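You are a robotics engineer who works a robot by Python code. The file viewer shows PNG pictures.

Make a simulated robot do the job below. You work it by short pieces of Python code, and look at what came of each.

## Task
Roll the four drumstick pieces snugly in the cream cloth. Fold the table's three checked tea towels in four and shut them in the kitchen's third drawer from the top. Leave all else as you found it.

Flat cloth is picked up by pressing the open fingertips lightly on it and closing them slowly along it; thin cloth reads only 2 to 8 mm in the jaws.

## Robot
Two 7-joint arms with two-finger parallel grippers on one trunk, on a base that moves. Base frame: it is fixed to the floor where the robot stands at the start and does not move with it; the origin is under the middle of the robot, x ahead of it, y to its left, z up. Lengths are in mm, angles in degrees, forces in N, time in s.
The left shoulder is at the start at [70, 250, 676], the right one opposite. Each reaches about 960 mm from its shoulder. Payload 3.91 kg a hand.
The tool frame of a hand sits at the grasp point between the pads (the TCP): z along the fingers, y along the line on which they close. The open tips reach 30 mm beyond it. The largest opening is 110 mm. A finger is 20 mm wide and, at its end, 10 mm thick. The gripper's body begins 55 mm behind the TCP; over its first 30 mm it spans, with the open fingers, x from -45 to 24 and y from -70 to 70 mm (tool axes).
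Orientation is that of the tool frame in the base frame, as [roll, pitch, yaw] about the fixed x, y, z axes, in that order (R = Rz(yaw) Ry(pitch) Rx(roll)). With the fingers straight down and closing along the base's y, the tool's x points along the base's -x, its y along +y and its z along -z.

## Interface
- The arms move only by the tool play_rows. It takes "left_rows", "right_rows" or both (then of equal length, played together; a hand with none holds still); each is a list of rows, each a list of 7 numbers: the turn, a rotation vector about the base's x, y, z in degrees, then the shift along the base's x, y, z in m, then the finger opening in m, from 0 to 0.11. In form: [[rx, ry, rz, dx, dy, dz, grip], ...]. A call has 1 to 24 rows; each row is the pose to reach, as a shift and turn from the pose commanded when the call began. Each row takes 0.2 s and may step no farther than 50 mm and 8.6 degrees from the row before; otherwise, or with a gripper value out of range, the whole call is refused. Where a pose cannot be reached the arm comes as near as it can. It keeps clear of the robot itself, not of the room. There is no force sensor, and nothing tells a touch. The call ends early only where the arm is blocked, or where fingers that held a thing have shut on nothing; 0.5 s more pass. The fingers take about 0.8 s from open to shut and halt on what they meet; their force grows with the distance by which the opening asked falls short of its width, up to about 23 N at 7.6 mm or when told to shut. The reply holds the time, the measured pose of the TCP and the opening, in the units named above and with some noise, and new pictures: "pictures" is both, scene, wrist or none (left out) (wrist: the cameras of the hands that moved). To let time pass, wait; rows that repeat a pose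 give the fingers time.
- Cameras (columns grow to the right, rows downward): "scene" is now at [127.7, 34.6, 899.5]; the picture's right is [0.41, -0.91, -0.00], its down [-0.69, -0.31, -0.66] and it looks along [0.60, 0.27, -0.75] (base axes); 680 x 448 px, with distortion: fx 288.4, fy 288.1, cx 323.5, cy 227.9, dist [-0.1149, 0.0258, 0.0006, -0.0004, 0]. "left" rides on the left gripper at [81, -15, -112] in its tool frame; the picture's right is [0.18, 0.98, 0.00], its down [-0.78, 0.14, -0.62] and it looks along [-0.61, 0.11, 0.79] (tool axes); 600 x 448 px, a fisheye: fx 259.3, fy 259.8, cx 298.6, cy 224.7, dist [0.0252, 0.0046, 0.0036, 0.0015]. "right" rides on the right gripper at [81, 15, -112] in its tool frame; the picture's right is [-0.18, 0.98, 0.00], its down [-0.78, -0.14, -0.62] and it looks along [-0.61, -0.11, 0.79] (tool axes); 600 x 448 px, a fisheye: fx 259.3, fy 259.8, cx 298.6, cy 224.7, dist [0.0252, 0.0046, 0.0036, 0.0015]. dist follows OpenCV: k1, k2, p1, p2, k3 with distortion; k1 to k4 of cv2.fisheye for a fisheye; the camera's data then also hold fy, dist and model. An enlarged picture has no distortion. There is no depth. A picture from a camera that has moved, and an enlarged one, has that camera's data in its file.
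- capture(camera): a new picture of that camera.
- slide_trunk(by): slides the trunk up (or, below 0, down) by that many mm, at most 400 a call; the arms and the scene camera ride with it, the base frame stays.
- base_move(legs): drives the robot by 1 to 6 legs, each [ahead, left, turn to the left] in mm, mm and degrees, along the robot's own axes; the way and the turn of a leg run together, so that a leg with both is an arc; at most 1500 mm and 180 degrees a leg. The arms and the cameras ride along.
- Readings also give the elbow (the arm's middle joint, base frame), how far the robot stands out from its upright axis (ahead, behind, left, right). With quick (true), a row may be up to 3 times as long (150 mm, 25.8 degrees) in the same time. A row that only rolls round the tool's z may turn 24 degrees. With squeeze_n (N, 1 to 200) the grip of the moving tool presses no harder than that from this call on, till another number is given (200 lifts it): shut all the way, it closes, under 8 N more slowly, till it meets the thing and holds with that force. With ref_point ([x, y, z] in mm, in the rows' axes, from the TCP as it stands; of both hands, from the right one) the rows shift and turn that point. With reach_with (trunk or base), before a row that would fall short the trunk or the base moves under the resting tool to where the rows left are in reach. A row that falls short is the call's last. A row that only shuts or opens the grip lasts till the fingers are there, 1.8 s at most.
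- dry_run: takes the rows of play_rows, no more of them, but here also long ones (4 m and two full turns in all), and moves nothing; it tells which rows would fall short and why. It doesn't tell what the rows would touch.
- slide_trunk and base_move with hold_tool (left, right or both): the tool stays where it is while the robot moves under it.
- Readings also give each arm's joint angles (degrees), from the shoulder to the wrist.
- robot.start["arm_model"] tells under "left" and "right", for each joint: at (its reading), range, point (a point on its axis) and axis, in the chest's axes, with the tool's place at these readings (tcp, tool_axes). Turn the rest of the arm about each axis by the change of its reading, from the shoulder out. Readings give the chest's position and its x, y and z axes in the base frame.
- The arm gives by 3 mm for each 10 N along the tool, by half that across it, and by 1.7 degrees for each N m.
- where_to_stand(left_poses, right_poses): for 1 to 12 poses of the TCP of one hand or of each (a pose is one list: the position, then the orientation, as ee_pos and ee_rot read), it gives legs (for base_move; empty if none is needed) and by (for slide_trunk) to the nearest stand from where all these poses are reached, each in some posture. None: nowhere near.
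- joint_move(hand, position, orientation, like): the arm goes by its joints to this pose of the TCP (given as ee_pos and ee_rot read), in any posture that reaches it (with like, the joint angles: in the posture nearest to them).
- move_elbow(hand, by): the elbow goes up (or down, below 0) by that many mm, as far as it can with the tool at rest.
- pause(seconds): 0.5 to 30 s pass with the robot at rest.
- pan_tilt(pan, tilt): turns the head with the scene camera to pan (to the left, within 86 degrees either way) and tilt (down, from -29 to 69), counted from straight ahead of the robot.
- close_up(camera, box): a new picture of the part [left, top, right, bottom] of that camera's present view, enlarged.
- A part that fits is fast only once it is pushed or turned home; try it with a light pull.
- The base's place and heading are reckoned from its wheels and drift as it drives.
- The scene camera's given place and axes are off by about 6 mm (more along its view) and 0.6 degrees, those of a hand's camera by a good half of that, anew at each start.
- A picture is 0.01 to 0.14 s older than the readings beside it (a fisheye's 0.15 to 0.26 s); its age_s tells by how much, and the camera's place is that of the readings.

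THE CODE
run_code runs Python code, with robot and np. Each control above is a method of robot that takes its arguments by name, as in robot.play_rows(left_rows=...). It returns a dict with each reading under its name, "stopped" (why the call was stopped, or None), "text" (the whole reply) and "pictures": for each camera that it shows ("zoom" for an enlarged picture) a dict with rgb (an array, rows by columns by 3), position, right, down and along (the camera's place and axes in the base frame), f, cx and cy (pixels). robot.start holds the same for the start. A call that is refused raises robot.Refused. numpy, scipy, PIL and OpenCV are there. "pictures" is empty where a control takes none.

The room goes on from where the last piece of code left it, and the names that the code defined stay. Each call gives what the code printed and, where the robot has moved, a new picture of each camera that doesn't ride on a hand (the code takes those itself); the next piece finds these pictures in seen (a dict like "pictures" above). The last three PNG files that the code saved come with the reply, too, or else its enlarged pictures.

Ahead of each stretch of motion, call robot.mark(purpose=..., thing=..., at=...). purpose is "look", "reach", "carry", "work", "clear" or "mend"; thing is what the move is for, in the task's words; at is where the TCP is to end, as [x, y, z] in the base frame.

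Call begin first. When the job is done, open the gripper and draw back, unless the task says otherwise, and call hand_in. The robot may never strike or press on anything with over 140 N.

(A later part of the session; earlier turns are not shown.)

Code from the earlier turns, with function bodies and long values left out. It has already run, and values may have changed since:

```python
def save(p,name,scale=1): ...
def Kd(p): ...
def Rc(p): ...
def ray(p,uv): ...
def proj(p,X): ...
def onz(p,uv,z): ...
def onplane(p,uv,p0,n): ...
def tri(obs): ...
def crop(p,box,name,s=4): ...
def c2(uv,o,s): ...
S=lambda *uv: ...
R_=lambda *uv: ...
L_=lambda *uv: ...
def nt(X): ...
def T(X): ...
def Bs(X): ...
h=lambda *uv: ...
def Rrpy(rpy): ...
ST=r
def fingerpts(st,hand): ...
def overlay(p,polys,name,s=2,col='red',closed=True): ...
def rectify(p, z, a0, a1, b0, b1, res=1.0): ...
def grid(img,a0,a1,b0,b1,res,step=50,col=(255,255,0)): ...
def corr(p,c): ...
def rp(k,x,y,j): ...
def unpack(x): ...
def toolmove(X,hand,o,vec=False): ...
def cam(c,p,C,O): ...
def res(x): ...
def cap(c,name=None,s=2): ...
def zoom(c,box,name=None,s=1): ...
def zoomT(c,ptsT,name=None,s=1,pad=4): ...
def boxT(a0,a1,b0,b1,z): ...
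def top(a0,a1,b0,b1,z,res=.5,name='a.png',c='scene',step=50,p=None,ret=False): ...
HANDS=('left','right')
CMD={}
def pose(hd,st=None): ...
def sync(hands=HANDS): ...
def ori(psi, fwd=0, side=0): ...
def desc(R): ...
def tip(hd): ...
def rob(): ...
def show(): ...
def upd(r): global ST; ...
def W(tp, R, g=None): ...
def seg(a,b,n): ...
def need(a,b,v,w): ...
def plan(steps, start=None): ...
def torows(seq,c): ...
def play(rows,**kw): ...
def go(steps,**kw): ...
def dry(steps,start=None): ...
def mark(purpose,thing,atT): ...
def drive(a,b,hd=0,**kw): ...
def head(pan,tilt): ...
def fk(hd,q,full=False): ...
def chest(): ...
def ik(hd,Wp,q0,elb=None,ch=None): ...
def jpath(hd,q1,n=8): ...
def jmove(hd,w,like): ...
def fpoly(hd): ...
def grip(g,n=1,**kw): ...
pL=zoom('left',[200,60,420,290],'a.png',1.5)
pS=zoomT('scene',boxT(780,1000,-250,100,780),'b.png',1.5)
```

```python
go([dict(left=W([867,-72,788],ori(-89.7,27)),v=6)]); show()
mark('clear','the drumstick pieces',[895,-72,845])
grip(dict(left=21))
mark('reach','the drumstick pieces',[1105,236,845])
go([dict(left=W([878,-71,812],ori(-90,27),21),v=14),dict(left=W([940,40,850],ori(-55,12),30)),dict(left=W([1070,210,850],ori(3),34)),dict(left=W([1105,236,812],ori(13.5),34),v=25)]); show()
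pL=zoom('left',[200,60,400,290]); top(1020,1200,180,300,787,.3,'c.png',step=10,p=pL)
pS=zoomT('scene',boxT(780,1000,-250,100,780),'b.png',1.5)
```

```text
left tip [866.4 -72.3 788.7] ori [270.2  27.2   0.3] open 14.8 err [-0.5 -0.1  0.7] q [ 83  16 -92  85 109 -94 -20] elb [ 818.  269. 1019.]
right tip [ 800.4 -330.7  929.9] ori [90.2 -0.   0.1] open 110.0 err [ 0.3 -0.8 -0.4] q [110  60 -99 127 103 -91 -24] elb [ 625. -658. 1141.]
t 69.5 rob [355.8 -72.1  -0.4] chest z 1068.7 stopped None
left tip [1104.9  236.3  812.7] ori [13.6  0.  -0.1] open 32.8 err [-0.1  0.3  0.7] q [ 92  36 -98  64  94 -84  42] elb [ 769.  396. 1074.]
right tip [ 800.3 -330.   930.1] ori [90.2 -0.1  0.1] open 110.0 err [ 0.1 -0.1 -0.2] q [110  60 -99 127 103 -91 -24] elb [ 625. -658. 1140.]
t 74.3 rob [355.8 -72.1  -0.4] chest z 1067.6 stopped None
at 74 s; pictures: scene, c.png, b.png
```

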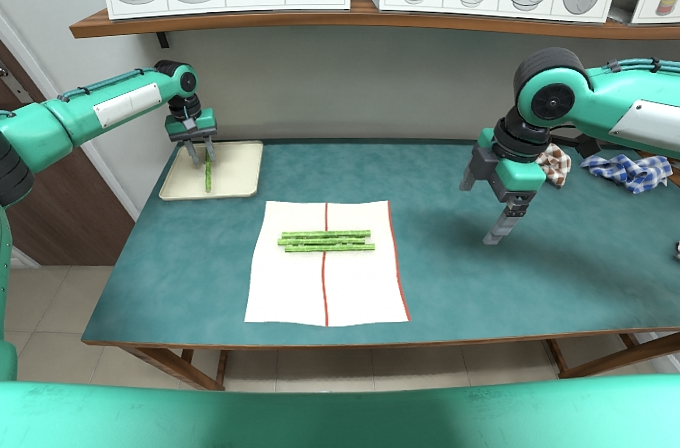

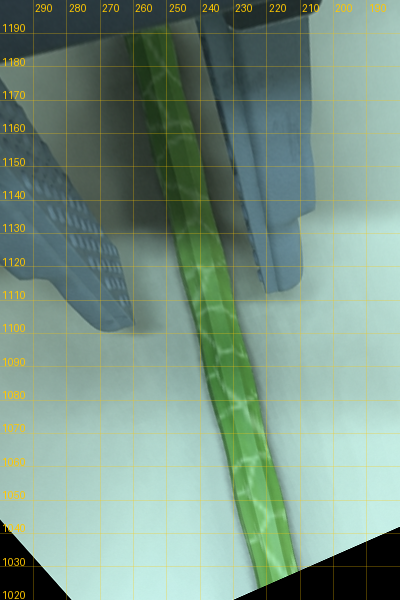

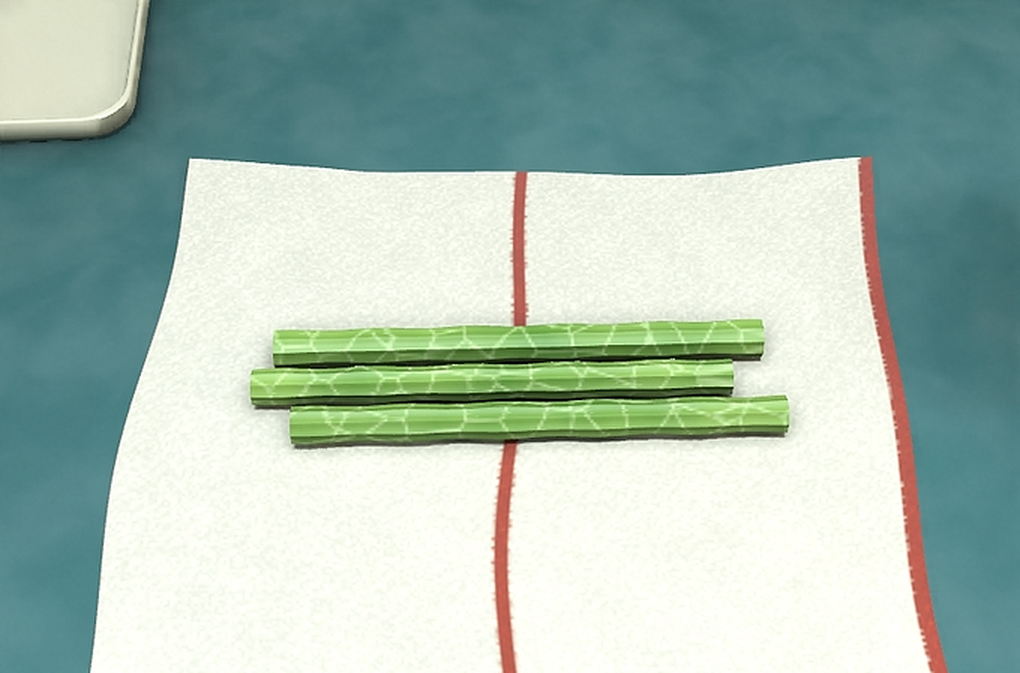

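```python
X=T(onz(pS,[c2(u,(0,0),1.5) for u in [(275,346),(763,337),(252,385),(733,376),(291,424),(789,414)]],785)); print(X)
ag=X[2:,0].mean(); print(ag)
go([dict(left=W([1105,235,792],ori(13.5),34),v=15),dict(left=W([1105,235,781.3],ori(13.5),34),v=7)]); show()
grip(dict(left=5),squeeze_n=9); print(ST['left_opening'])
mark('carry','the drumstick pieces',[ag,-74,823])
go([dict(left=W([1101,233,815],ori(12)),v=18),dict(left=W([990,110,850],ori(-32))),dict(left=W([865,-50,840],ori(-84))),dict(left=W([ag+.5,-74,806],ori(-89.2)),v=22),dict(left=W([ag+.5,-74,792],ori(-89.2)),v=6)]); show()
pS=zoomT('scene',boxT(780,1000,-250,100,780),'b.png',1.5)
```

```text
[[ 871.7   17.5  785. ]
 [ 873.  -175.   785. ]
 [ 852.9   25.1  785. ]
 [ 854.1 -161.1  785. ]
 [ 834.4    8.8  785. ]
 [ 835.8 -180.4  785. ]]
844.2862238330868
left tip [1104.8  235.2  781.9] ori [13.5  0.  -0.1] open 32.8 err [-0.2  0.1  0.6] q [ 89  36 -98  64  93 -82  42] elb [ 770.  394. 1058.]
right tip [ 800.3 -330.1  930. ] ori [90.2 -0.   0.1] open 110.0 err [ 0.2 -0.2 -0.3] q [110  60 -99 127 103 -91 -24] elb [ 625. -658. 1140.]
t 75.7 rob [355.8 -72.1  -0.4] chest z 1067.5 stopped None
13.9
left tip [843.6 -74.6 793.3] ori [270.6   0.4   0.2] open 13.8 err [-1.  -0.5  1.3] q [ 91  20 -99 108  89 -82   0] elb [ 816.  293. 1069.]
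right tip [ 800.3 -330.7  930. ] ori [90.2 -0.   0.1] open 110.0 err [ 0.2 -0.8 -0.3] q [111  60 -98 127 104 -92 -25] elb [ 626. -658. 1138.]
t 81.8 rob [355.8 -72.1  -0.4] chest z 1064.2 stopped None
at 82 s; pictures: scene, b.png
```

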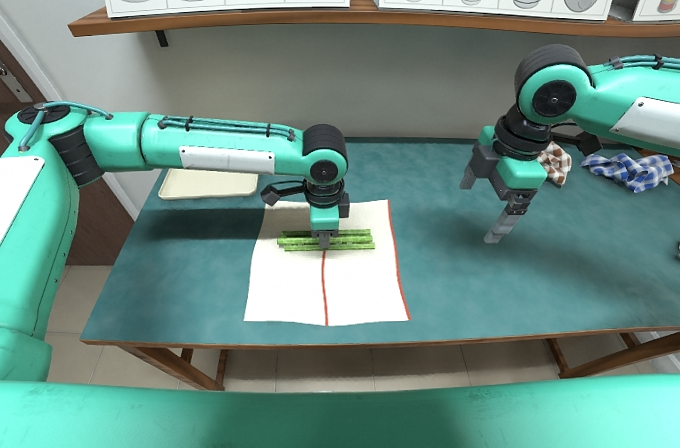

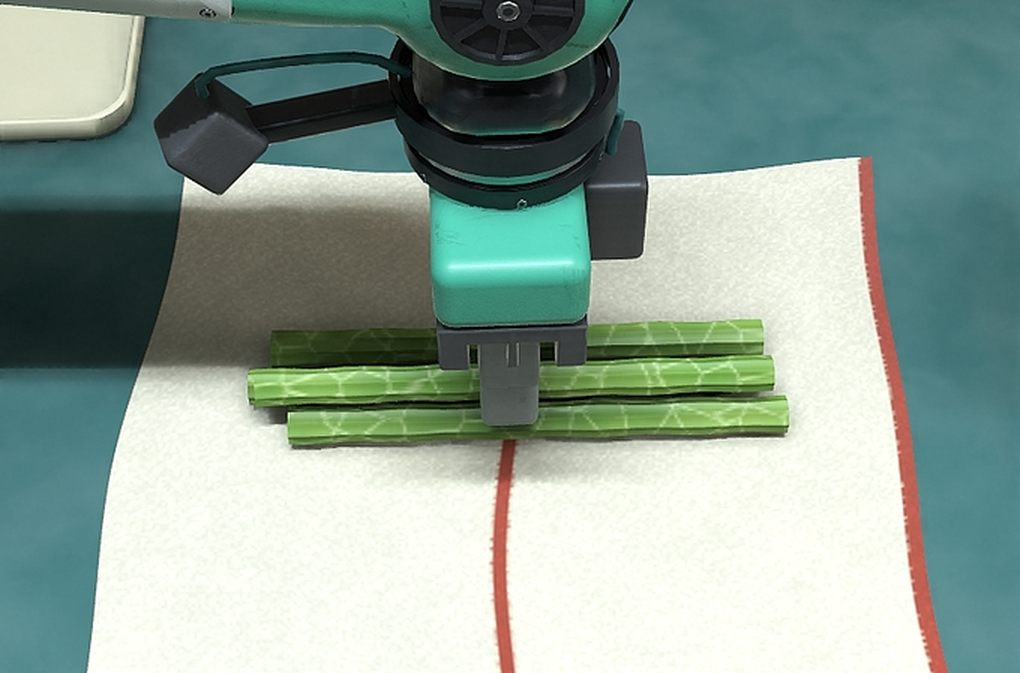

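```python
mark('clear','the drumstick pieces',[845,-72,850])
grip(dict(left=19))
mark('reach','the cream cloth',[955,30,830])
sync(['right'])
go([dict(left=W([845,-72,818],ori(-89.2),19),v=14),dict(left=W([920,15,835],ori(-90),31),right=W([915,-220,850],ori(90),50)),dict(left=W([955,30,800],ori(-90),31),right=W([949,-197,800],ori(90),31),v=25)]); show()
pS=zoomT('scene',boxT(780,1000,-250,100,780),'b.png',1.5)
pL=zoom('left',[170,40,430,290]); top(900,1010,-20,110,778,.25,'a.png',step=10,p=pL)
pR=zoom('right',[170,40,430,290]); top(900,1010,-270,-140,778,.25,'c.png',step=10,p=pR)
```

```text
left tip [954.5  30.4 801.2] ori [269.7   0.4   0.3] open 31.8 err [-0.3  0.6  1.2] q [ 91  30 -98  96  90 -83 -23] elb [ 788.  362. 1070.]
right tip [ 949.3 -196.4  800.2] ori [89.9 -0.1  0. ] open 31.0 err [0.2 0.6 0.2] q [  95   32 -103   98   93  -79  -25] elb [ 772. -517. 1093.]
t 84.9 rob [355.8 -72.1  -0.4] chest z 1065.0 stopped None
at 85 s; pictures: scene, b.png, a.png, c.png
```

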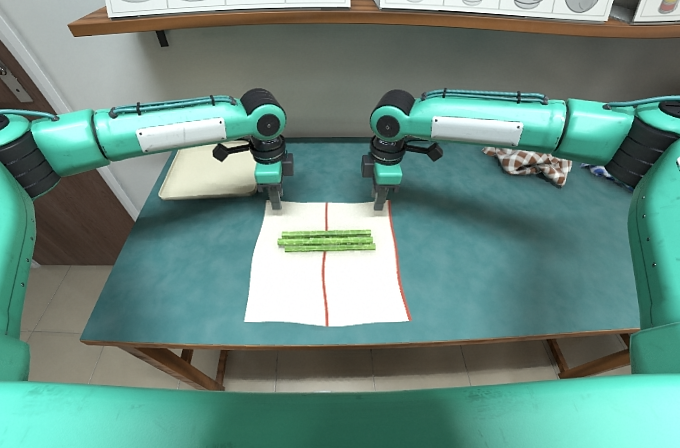

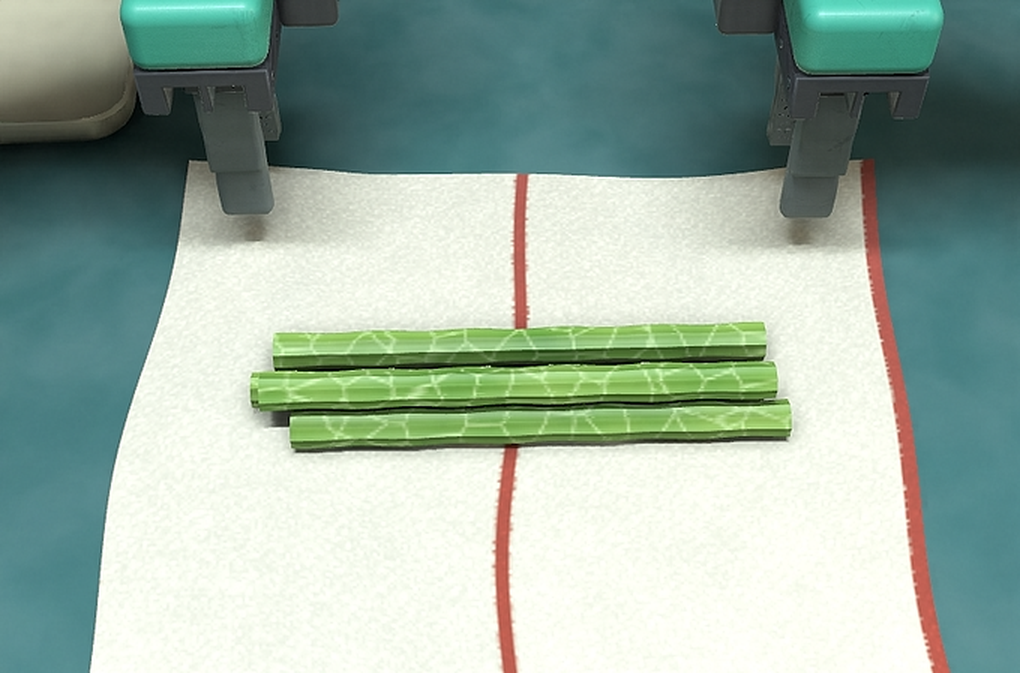

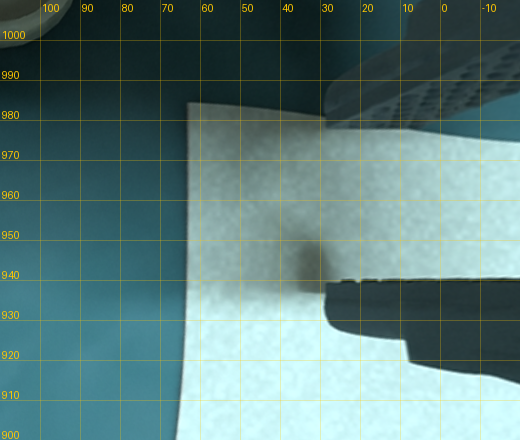

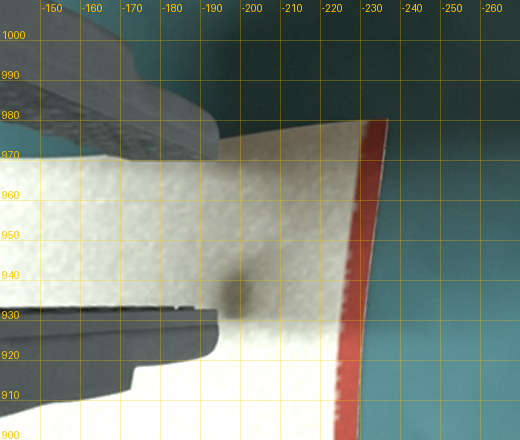

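```python
def errz(): return {hd:round(float(pose(hd)[0][2]-CMD[hd][0][2]),1) for hd in HANDS},{hd:round(float(tip(hd)[2]),1) for hd in HANDS}
mark('reach','the cream cloth',[957,30,805])
go([dict(left=W([958,30,783],ori(-90),31),right=W([952,-198,783],ori(90),31),v=10),dict(left=W([958,30,775],ori(-90),31),right=W([952,-198,775],ori(90),31),v=4)]); print(errz()); show()
```

```text
({'left': 3.0, 'right': 2.6}, {'left': 778.0, 'right': 777.6})
left tip [956.5  30.1 778. ] ori [269.7   0.4   0.2] open 29.3 err [-1.3  0.2  3. ] q [ 89  30 -98  95  89 -81 -24] elb [ 790.  358. 1057.]
right tip [ 951.7 -197.3  777.6] ori [89.9 -0.1  0. ] open 31.0 err [-0.3  0.7  2.6] q [  93   32 -104   97   91  -77  -25] elb [ 774. -515. 1080.]
t 86.3 rob [355.7 -72.   -0.4] chest z 1065.3 stopped None
at 86 s; pictures: scene
```

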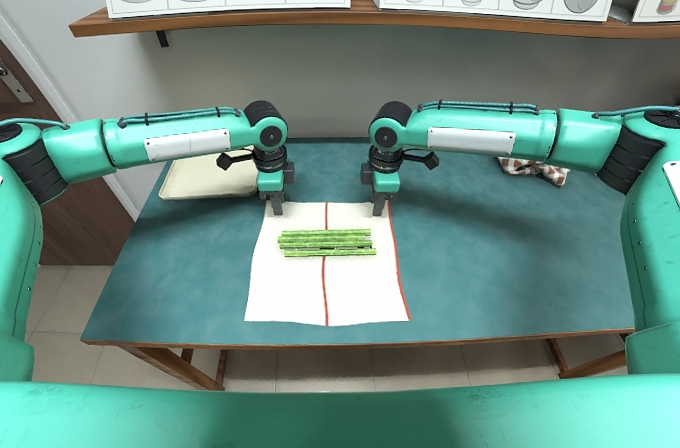

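```python
pS=zoomT('scene',boxT(780,1000,-250,100,780),'b.png',1.5)
pL=cap('left','a.png',1.5)
print(T(onz(pS,[(340,230),(340,260),(340,290),(340,310)],785)))
```

```text
[[871.4 -74.9 785. ]
 [849.6 -74.4 785. ]
 [828.7 -74.  785. ]
 [815.2 -73.7 785. ]]
at 86 s; pictures: b.png, a.png
```

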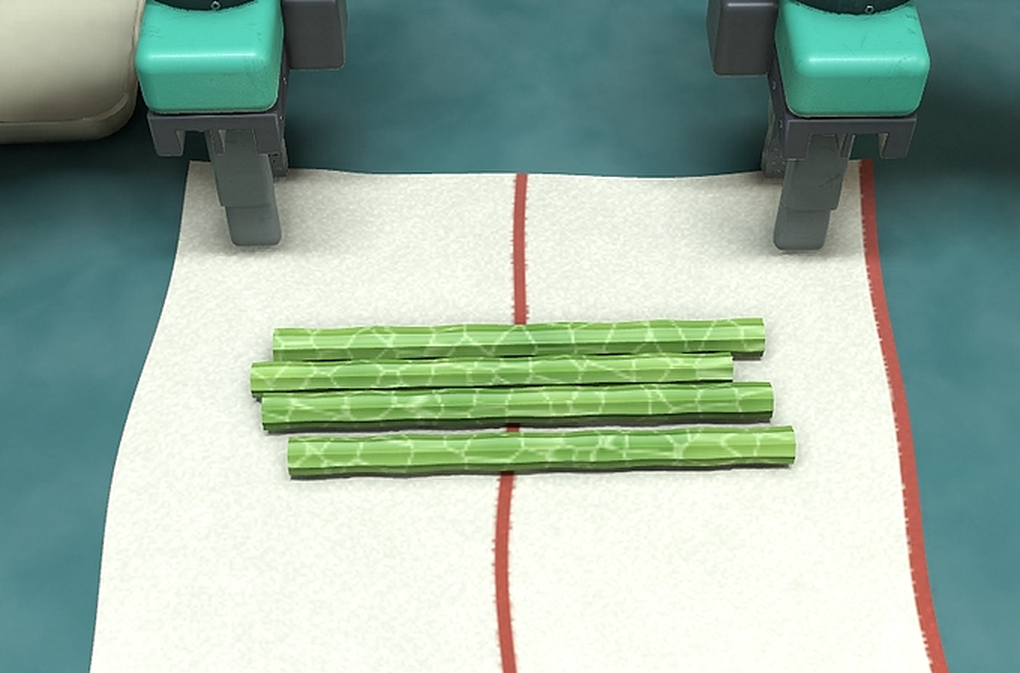

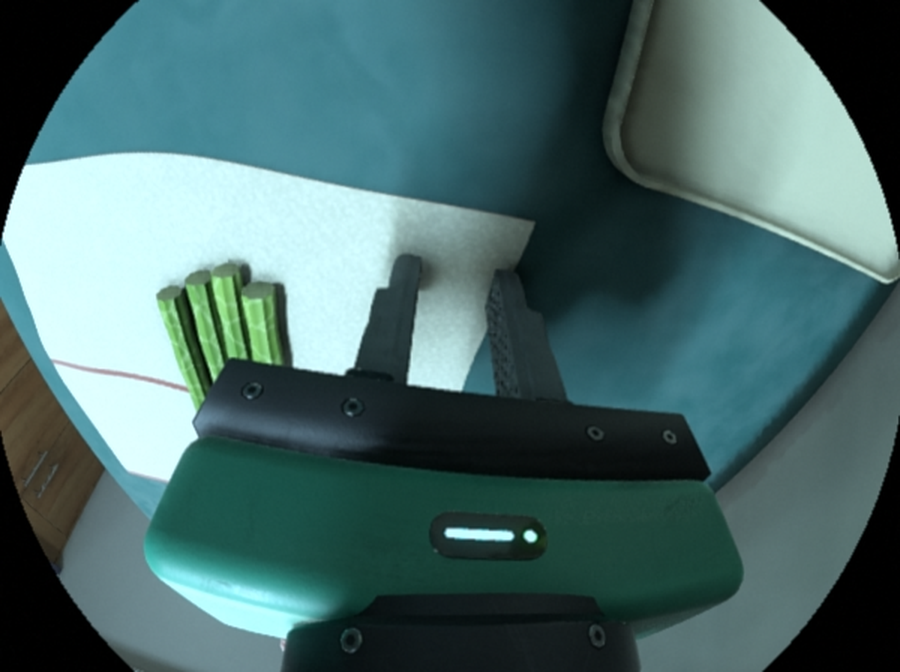

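```python
mark('work','the cream cloth',[935,30,830])
def both(aL,bL,aR,bR,z,fwd,g,**k): return dict(left=W([aL,bL,z],ori(-90,fwd),g),right=W([aR,bR,z],ori(90,fwd),g),**k)
go([both(951,30,945,-198,775.5,0,14,n=4),both(946,30,940,-198,775.5,0,0,n=1),both(946,30,940,-198,775.5,0,0,n=2)],squeeze_n=200); show()
go([both(938,30,933,-198,800,0,0,v=10)]); show()
pS=zoomT('scene',boxT(780,1000,-250,100,780),'b.png',1.5)
pL=zoom('left',[170,70,430,290],'a.png'); pR=zoom('right',[170,70,430,290],'c.png')
```

```text
left tip [946.4  30.6 778. ] ori [269.8   0.    0.1] open 0.0 err [0.4 0.7 2.5] q [ 89  30 -99  98  88 -81 -22] elb [ 787.  363. 1060.]
right tip [ 941.3 -197.1  777.7] ori [89.8 -0.  -0.1] open 0.0 err [1.3 0.9 2.2] q [  94   32 -105   99   91  -77  -24] elb [ 773. -518. 1085.]
t 88.0 rob [355.8 -72.1  -0.4] chest z 1066.8 stopped None
left tip [937.1  30.2 800.9] ori [269.8   0.2  -0. ] open 0.0 err [-0.8  0.2  0.9] q [ 91  31 -98 100  90 -83 -21] elb [ 786.  367. 1070.]
right tip [ 932.5 -196.8  800.3] ori [89.9  0.2 -0.1] open 0.0 err [-0.4  1.2  0.3] q [  95   33 -104  101   92  -79  -23] elb [ 769. -523. 1095.]
t 89.0 rob [355.7 -72.   -0.4] chest z 1066.5 stopped None
at 89 s; pictures: scene, b.png, a.png, c.png
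```

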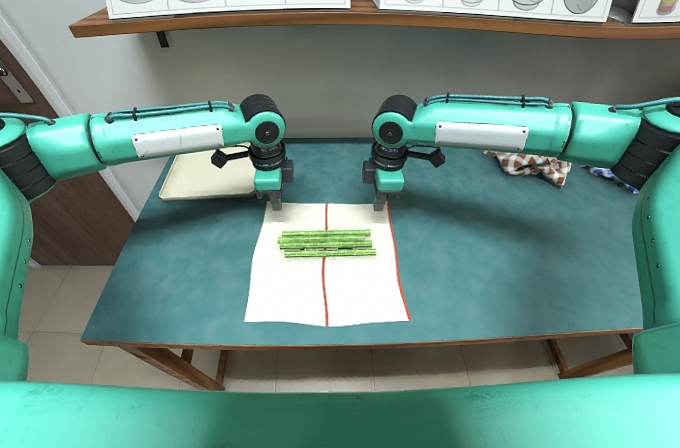

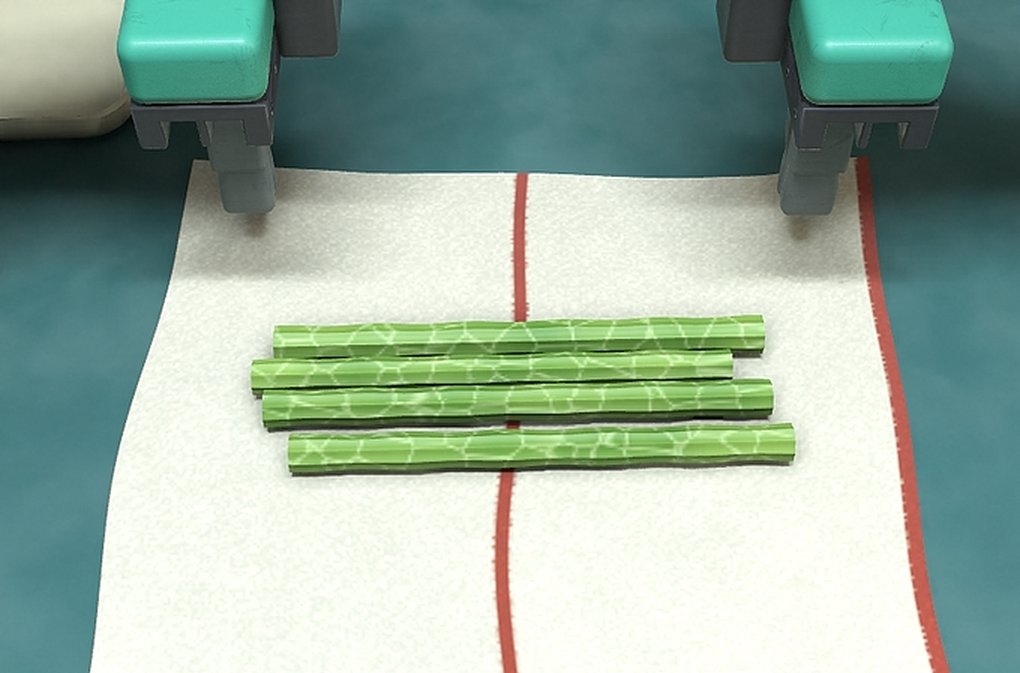

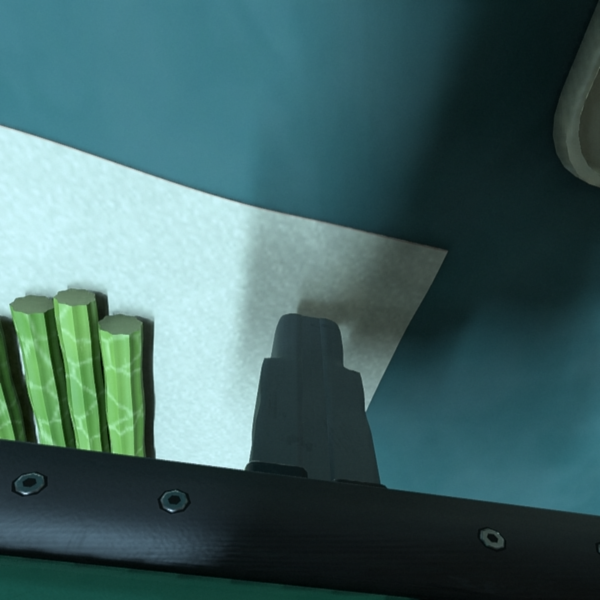

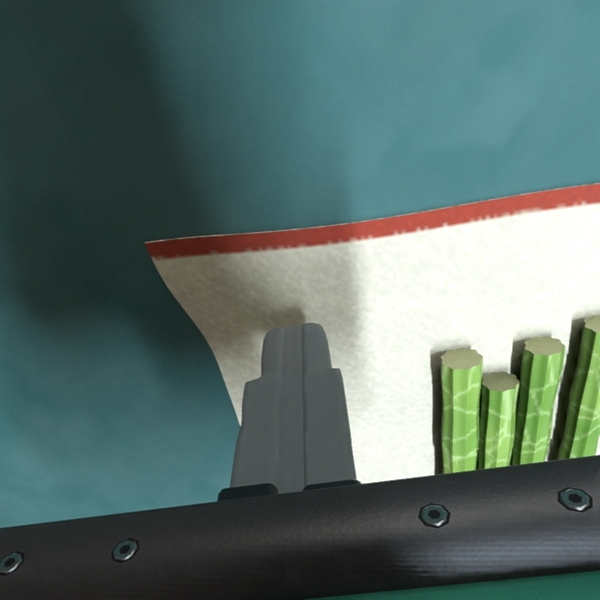

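```python
pZ=zoomT('scene',boxT(660,720,-240,80,778)); img=rectify(pZ,778,665,700,-240,80,.25)
g=img.astype(float).sum(2); e=[]
for j in range(g.shape[1]):
    col=g[:,j]; k=np.where(col>560)[0]
    e.append(700-.25*k.max() if len(k) else np.nan)
e=np.array(e); print(np.round(e[::24],1))
zoom('scene',[475,130,595,200],'a.png',2)
zoom('right',[20,60,330,260],'b.png',1.5)
```

```text
[  nan   nan 681.2 681.  681.  681.2 681.2 681.5 681.5 681.8 681.8 681.5 681.2 681.  680.8 680.  679.5 678.8 677.8 676.8 676.  675.  674.2 673.5 672.8 672.
   nan 671.2 671.2 671.2 671.5 672.  672.2 673.  673.8 674.5 675.  675.5 676.  676.5 676.8 677.  677.  677.2 677.2 677.2 677.2 677.2 677.2 677.5 677.8   nan
   nan   nan]
at 89 s; pictures: a.png, b.png
```

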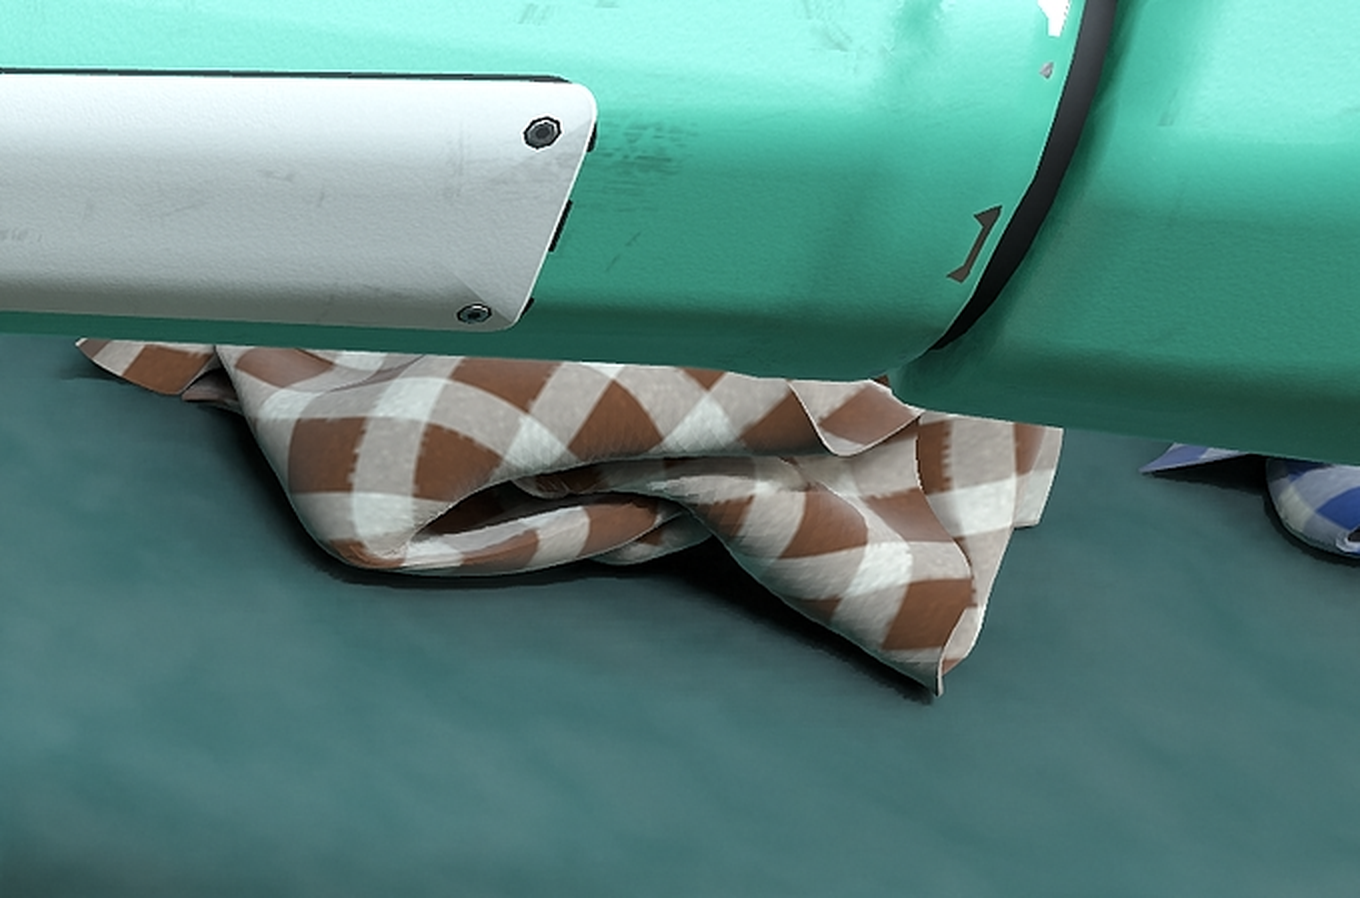

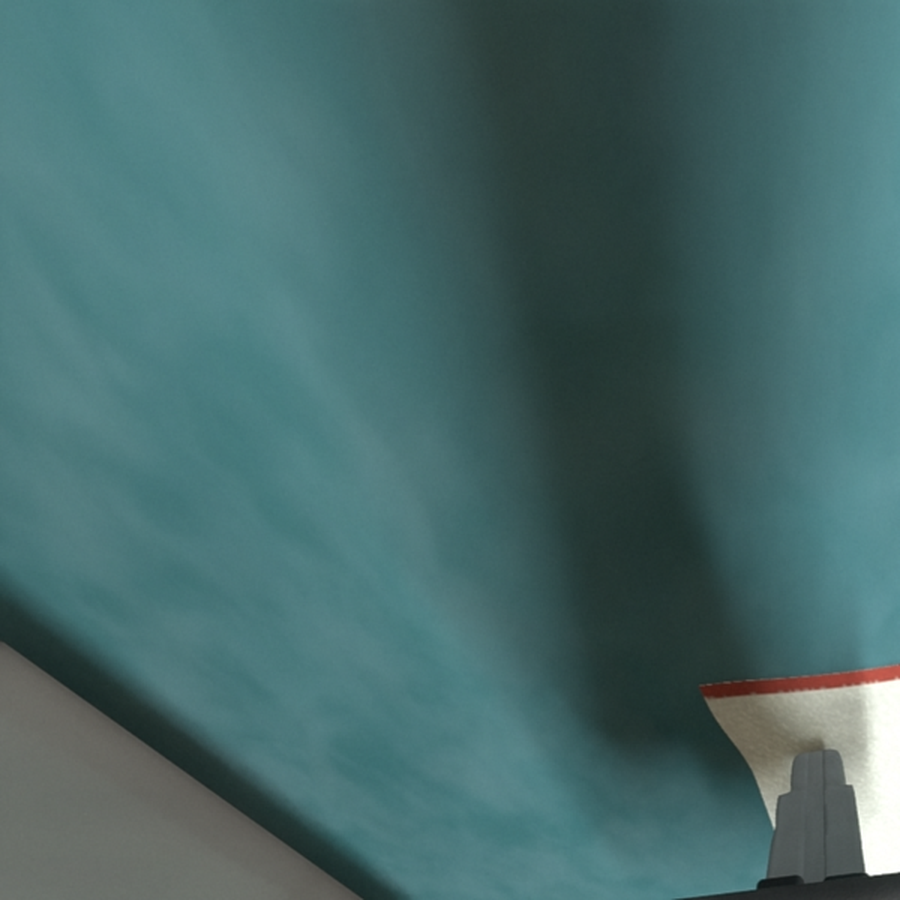

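```python
mark('mend','the cream cloth',[944,30,806])
go([both(944,30,938.5,-198,790,0,60,n=4),both(944,30,938.5,-198,781,0,60,v=6),dict(left=W([944,30,776],ori(-90),60),right=W([938.5,-198,776.4],ori(90),60),v=3)]); print(errz(),ST['left_opening'],ST['right_opening'])
go([dict(left=W([934,30,776],ori(-90),40),right=W([928.5,-198,776.4],ori(90),40),n=5)]); print(errz(),ST['left_opening'],ST['right_opening'])
pS=zoomT('scene',boxT(780,1000,-250,100,780),'b.png',1.5)
pL=zoom('left',[170,70,430,290],'a.png'); pR=zoom('right',[170,70,430,290],'c.png')
```

```text
({'left': 2.3, 'right': 1.2}, {'left': 778.3, 'right': 777.6}) 60.1 59.6
({'left': 2.3, 'right': 1.5}, {'left': 778.3, 'right': 777.9}) 39.2 39.5
at 93 s; pictures: scene, b.png, a.png, c.png
```

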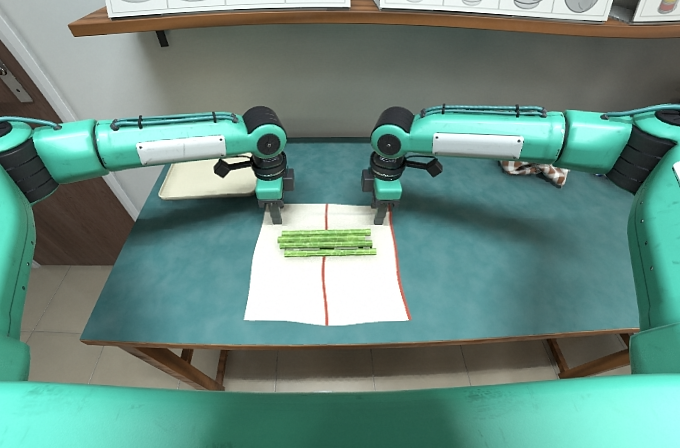

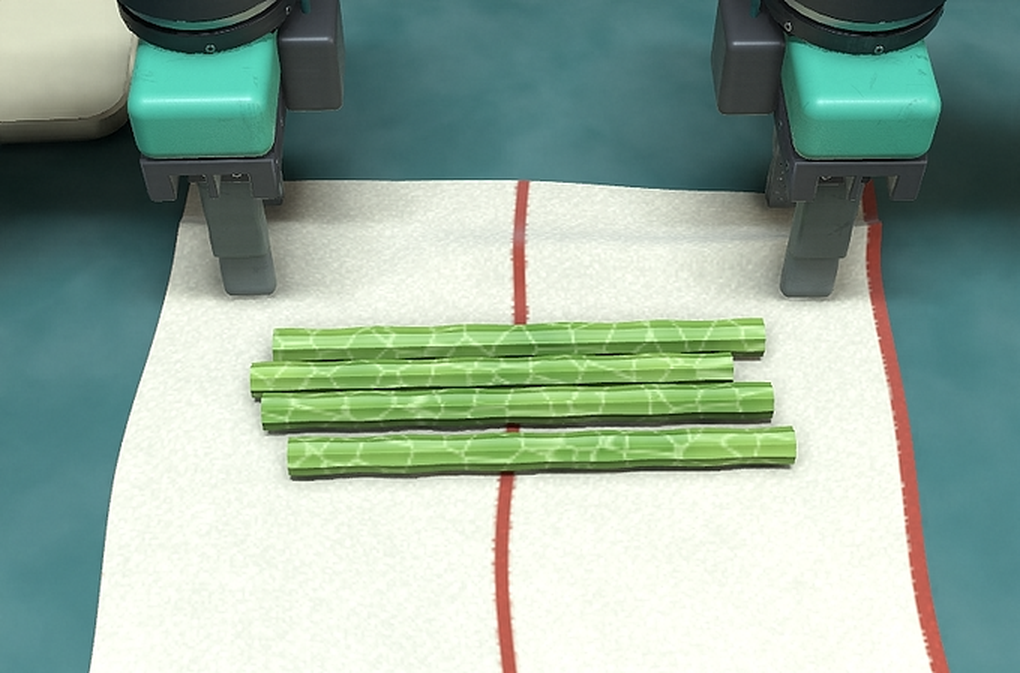

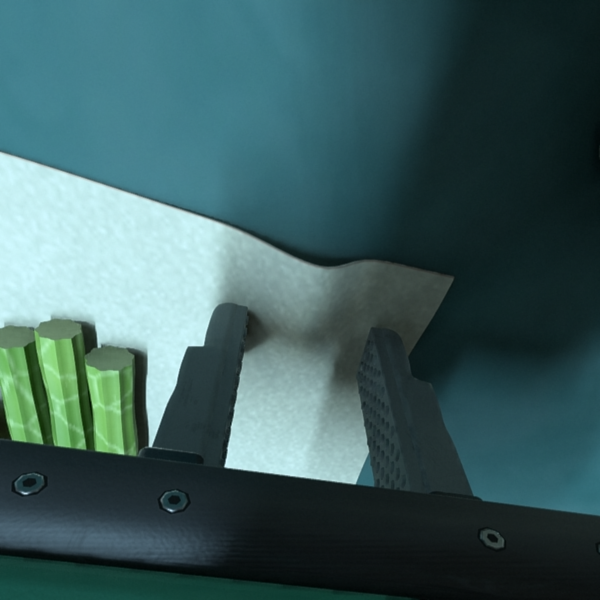

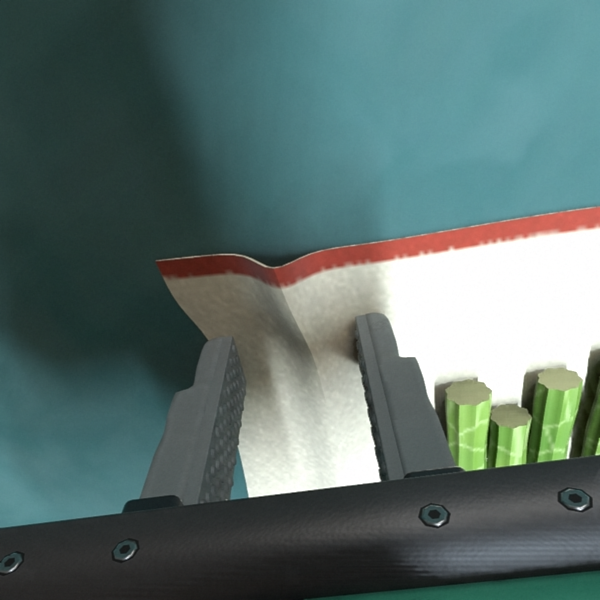

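```python
mark('work','the cream cloth',[910,30,828])
def pin(aL,aR,g,**k): return dict(left=W([aL,30,776],ori(-90),g),right=W([aR,-198,776.4],ori(90),g),**k)
go([pin(921,915.5,14,n=6),pin(916,910.5,0,n=1),pin(916,910.5,0,n=2)]); print(errz(),ST['left_opening'],ST['right_opening'])
go([both(910,30,906,-198,798,0,0,v=8)]); show()
pS=zoomT('scene',boxT(780,1000,-250,100,780),'b.png',1.5)
pL=zoom('left',[170,70,430,290],'a.png'); pR=zoom('right',[170,70,430,290],'c.png')
```

```text
({'left': 2.4, 'right': 1.6}, {'left': 778.4, 'right': 778.0}) 1.9 2.0
left tip [909.1  31.1 799.1] ori [269.6   0.3   0.1] open 1.9 err [-0.7  1.1  1.1] q [ 92  33 -98 105  89 -82 -17] elb [ 780.  377. 1071.]
right tip [ 906.1 -197.2  798.2] ori [89.9 -0.1 -0.1] open 2.0 err [0.1 0.7 0.2] q [  96   34 -104  106   91  -78  -19] elb [ 763. -532. 1093.]
t 95.6 rob [355.7 -72.   -0.4] chest z 1064.8 stopped None
at 96 s; pictures: scene, b.png, a.png, c.png
```

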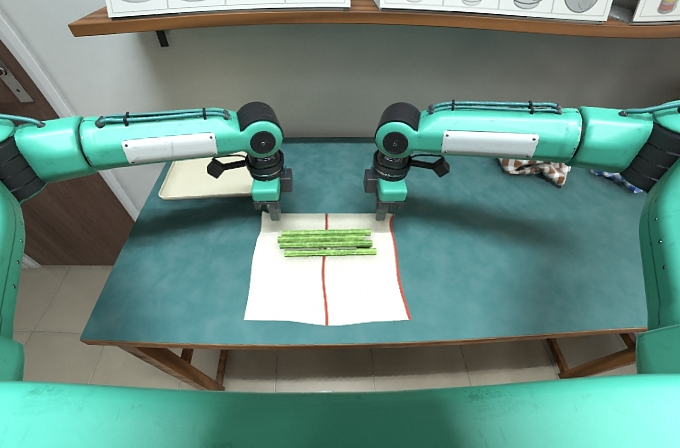

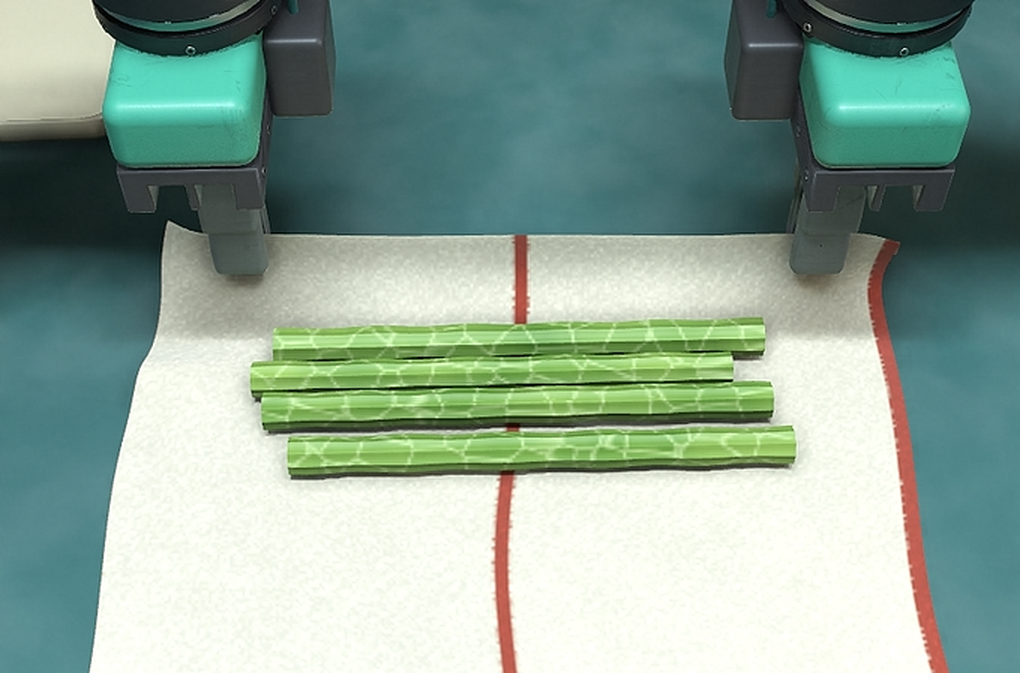

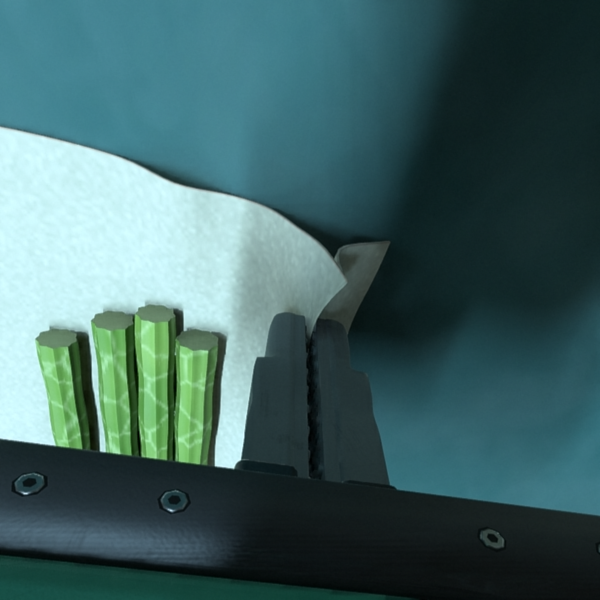

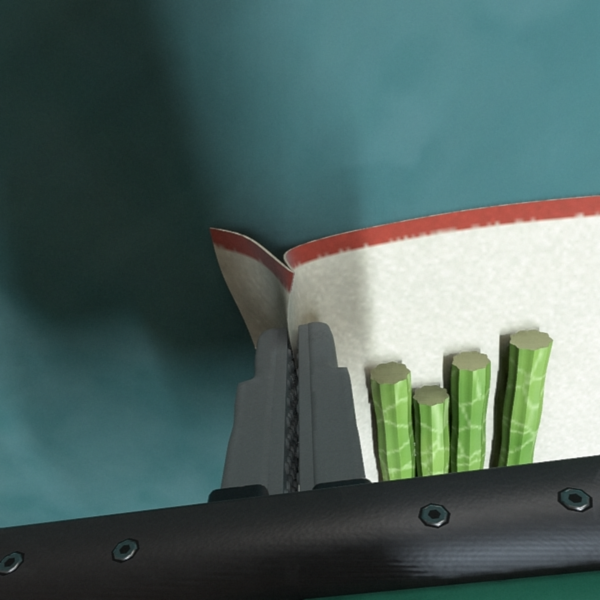

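```python
mark('work','the cream cloth',[800,30,826])
go([both(892,30,889,-198,823,-8,0,v=14),both(862,30,860,-198,823,-20,0,v=14),both(837,30,836,-198,811,-32,0,v=12),both(820,30,820,-198,803,-40,0,v=9)]); show()
pS=zoomT('scene',boxT(740,960,-250,100,780),'b.png',1.5)
pL=zoom('left',[170,70,430,290],'a.png'); pR=zoom('right',[170,70,430,290],'c.png')
```

```text
left tip [818.9  30.2 804.4] ori [269.9 -39.9   0.4] open 1.9 err [-1.1  0.4  1.4] q [  91   32 -110  140   38  -92   24] elb [ 781.  375. 1064.]
right tip [ 819.9 -197.   803.5] ori [ 89.8 -39.9  -0.3] open 2.0 err [-0.1  0.9  0.5] q [  95   36 -115  142   36  -87   23] elb [ 757. -542. 1084.]
t 98.3 rob [355.8 -72.1  -0.4] chest z 1064.5 stopped None
at 99 s; pictures: scene, b.png, a.png, c.png
```

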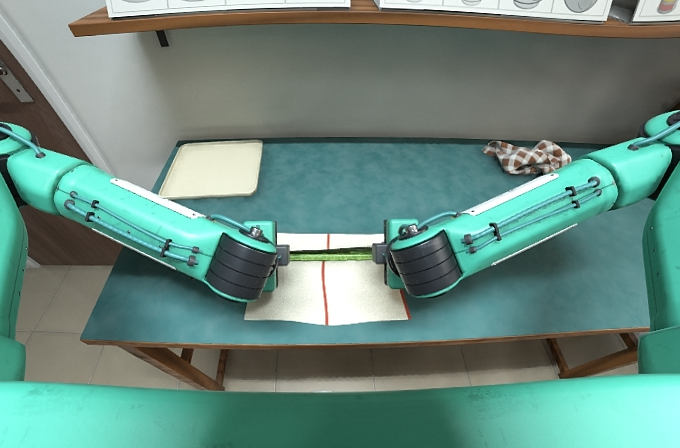

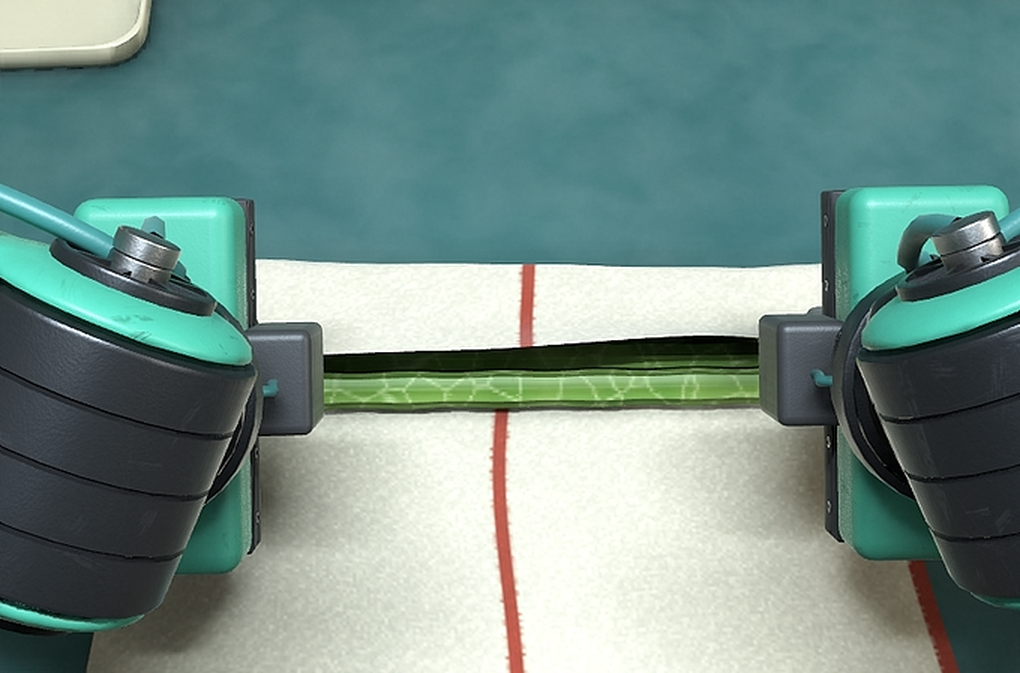

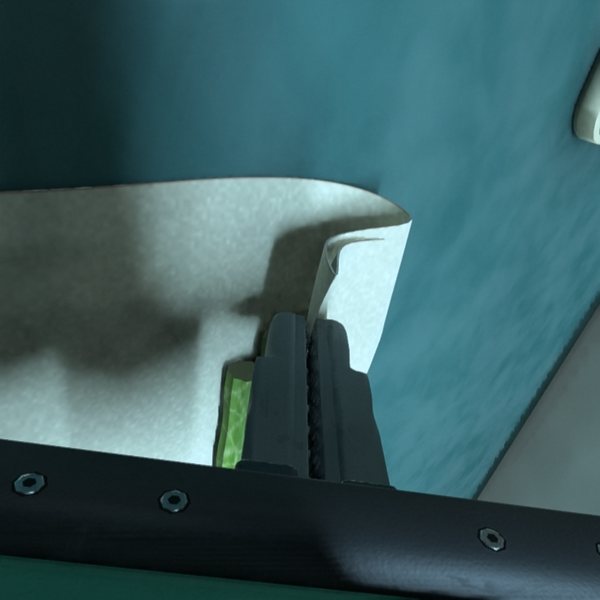

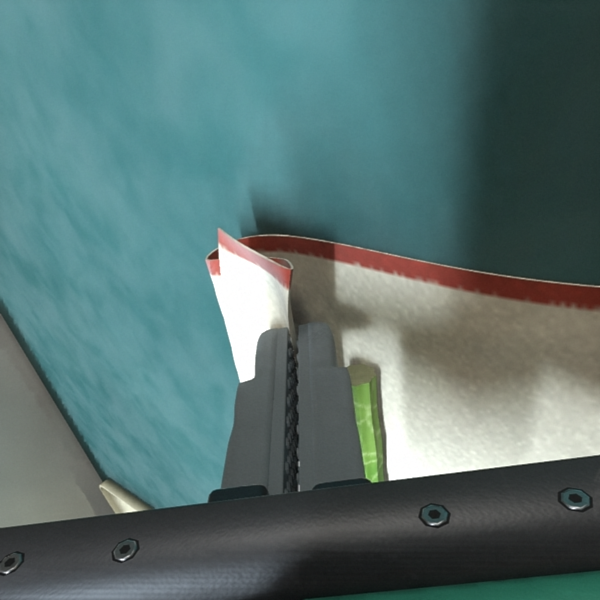

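```python
k=lambda *uv:c2(uv,(0,0),1.5)
print('rear',T(onz(pS,[k(400,263),k(700,266)],792)));print('ridge',T(onz(pS,[k(350,354),k(520,347),k(740,336)],803)));print('front stick',T(onz(pS,[k(400,392),k(700,387)],785)))
pL=zoom('left',[260,110,400,230],'a.png',1.3); pR=zoom('right',[230,130,350,240],'c.png',1.3)
pS=zoomT('scene',boxT(800,890,-140,-20,790),'b.png',1.3)
```

```text
rear [[ 866.5  -31.2  792. ]
 [ 863.  -152.1  792. ]]
ridge [[ 815.   -14.2  803. ]
 [ 817.1  -78.2  803. ]
 [ 820.8 -162.   803. ]]
front stick [[ 809.4  -32.2  785. ]
 [ 809.7 -147.5  785. ]]
at 99 s; pictures: a.png, c.png, b.png
```

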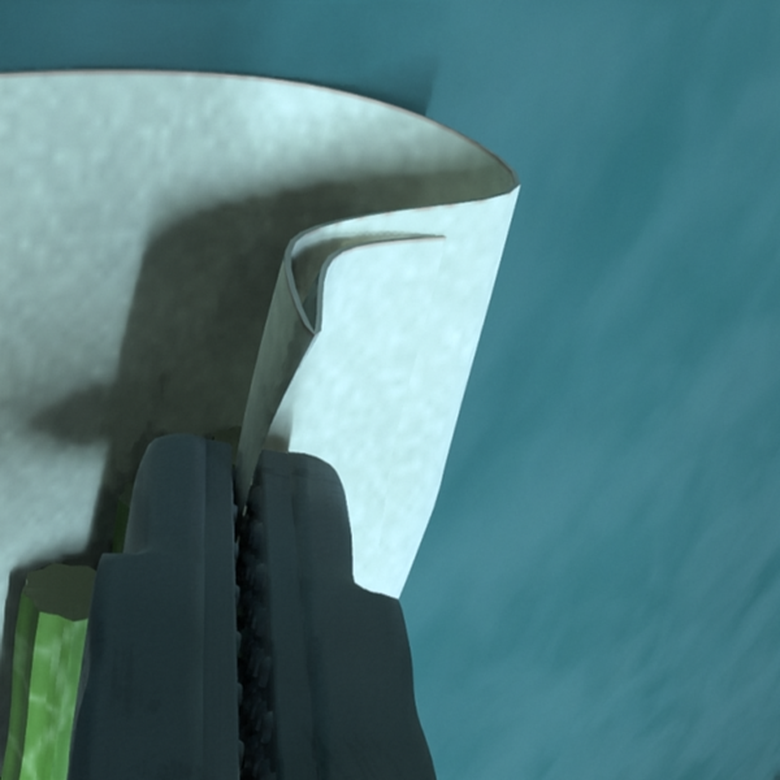

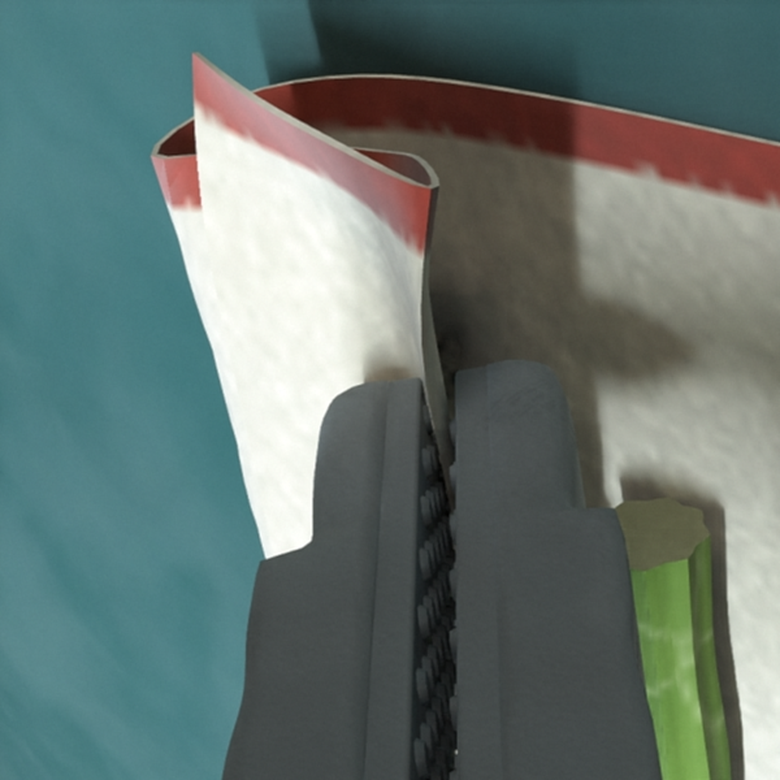

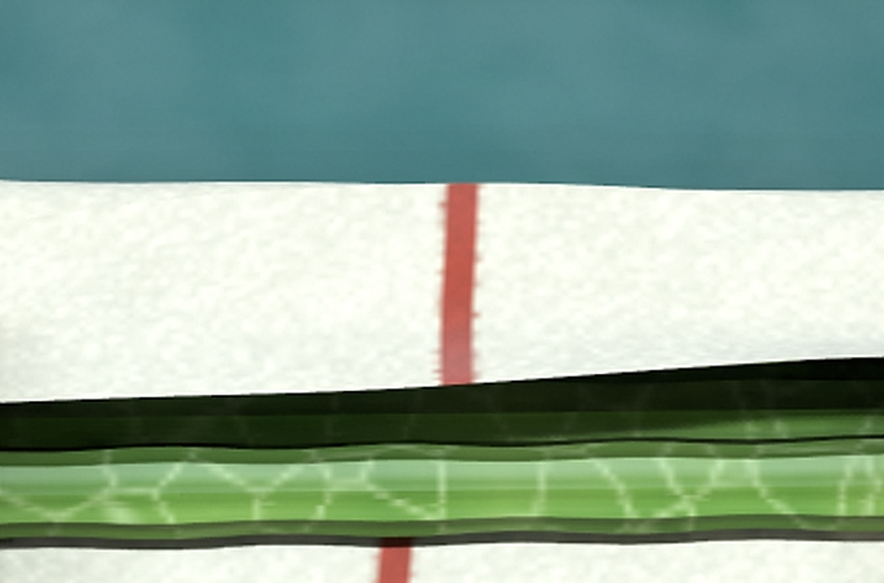

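```python
mark('clear','the cream cloth',[810,20,865])
grip(dict(left=22,right=22))
go([both(810,28,810,-196,816,-36,22,v=10),both(815,15,815,-175,845,-15,40,v=16)]); show()
pS=zoomT('scene',boxT(740,960,-250,100,780),'b.png',1.5)
pL=zoom('left',[200,60,400,250],'a.png',1.2); pR=zoom('right',[200,60,400,250],'c.png',1.2)
```

```text
left tip [813.9  16.1 846.8] ori [269.7 -14.9   0.4] open 40.0 err [-1.1  1.3  1.8] q [ 96  34 -97 130  76 -85   7] elb [ 773.  385. 1100.]
right tip [ 815.1 -173.7  845.7] ori [ 90.  -15.1  -0. ] open 40.1 err [0.1 1.3 0.7] q [ 102   35 -103  131   78  -80    6] elb [ 754. -537. 1130.]
t 101.0 rob [355.7 -72.   -0.4] chest z 1064.6 stopped None
at 101 s; pictures: scene, b.png, a.png, c.png
```

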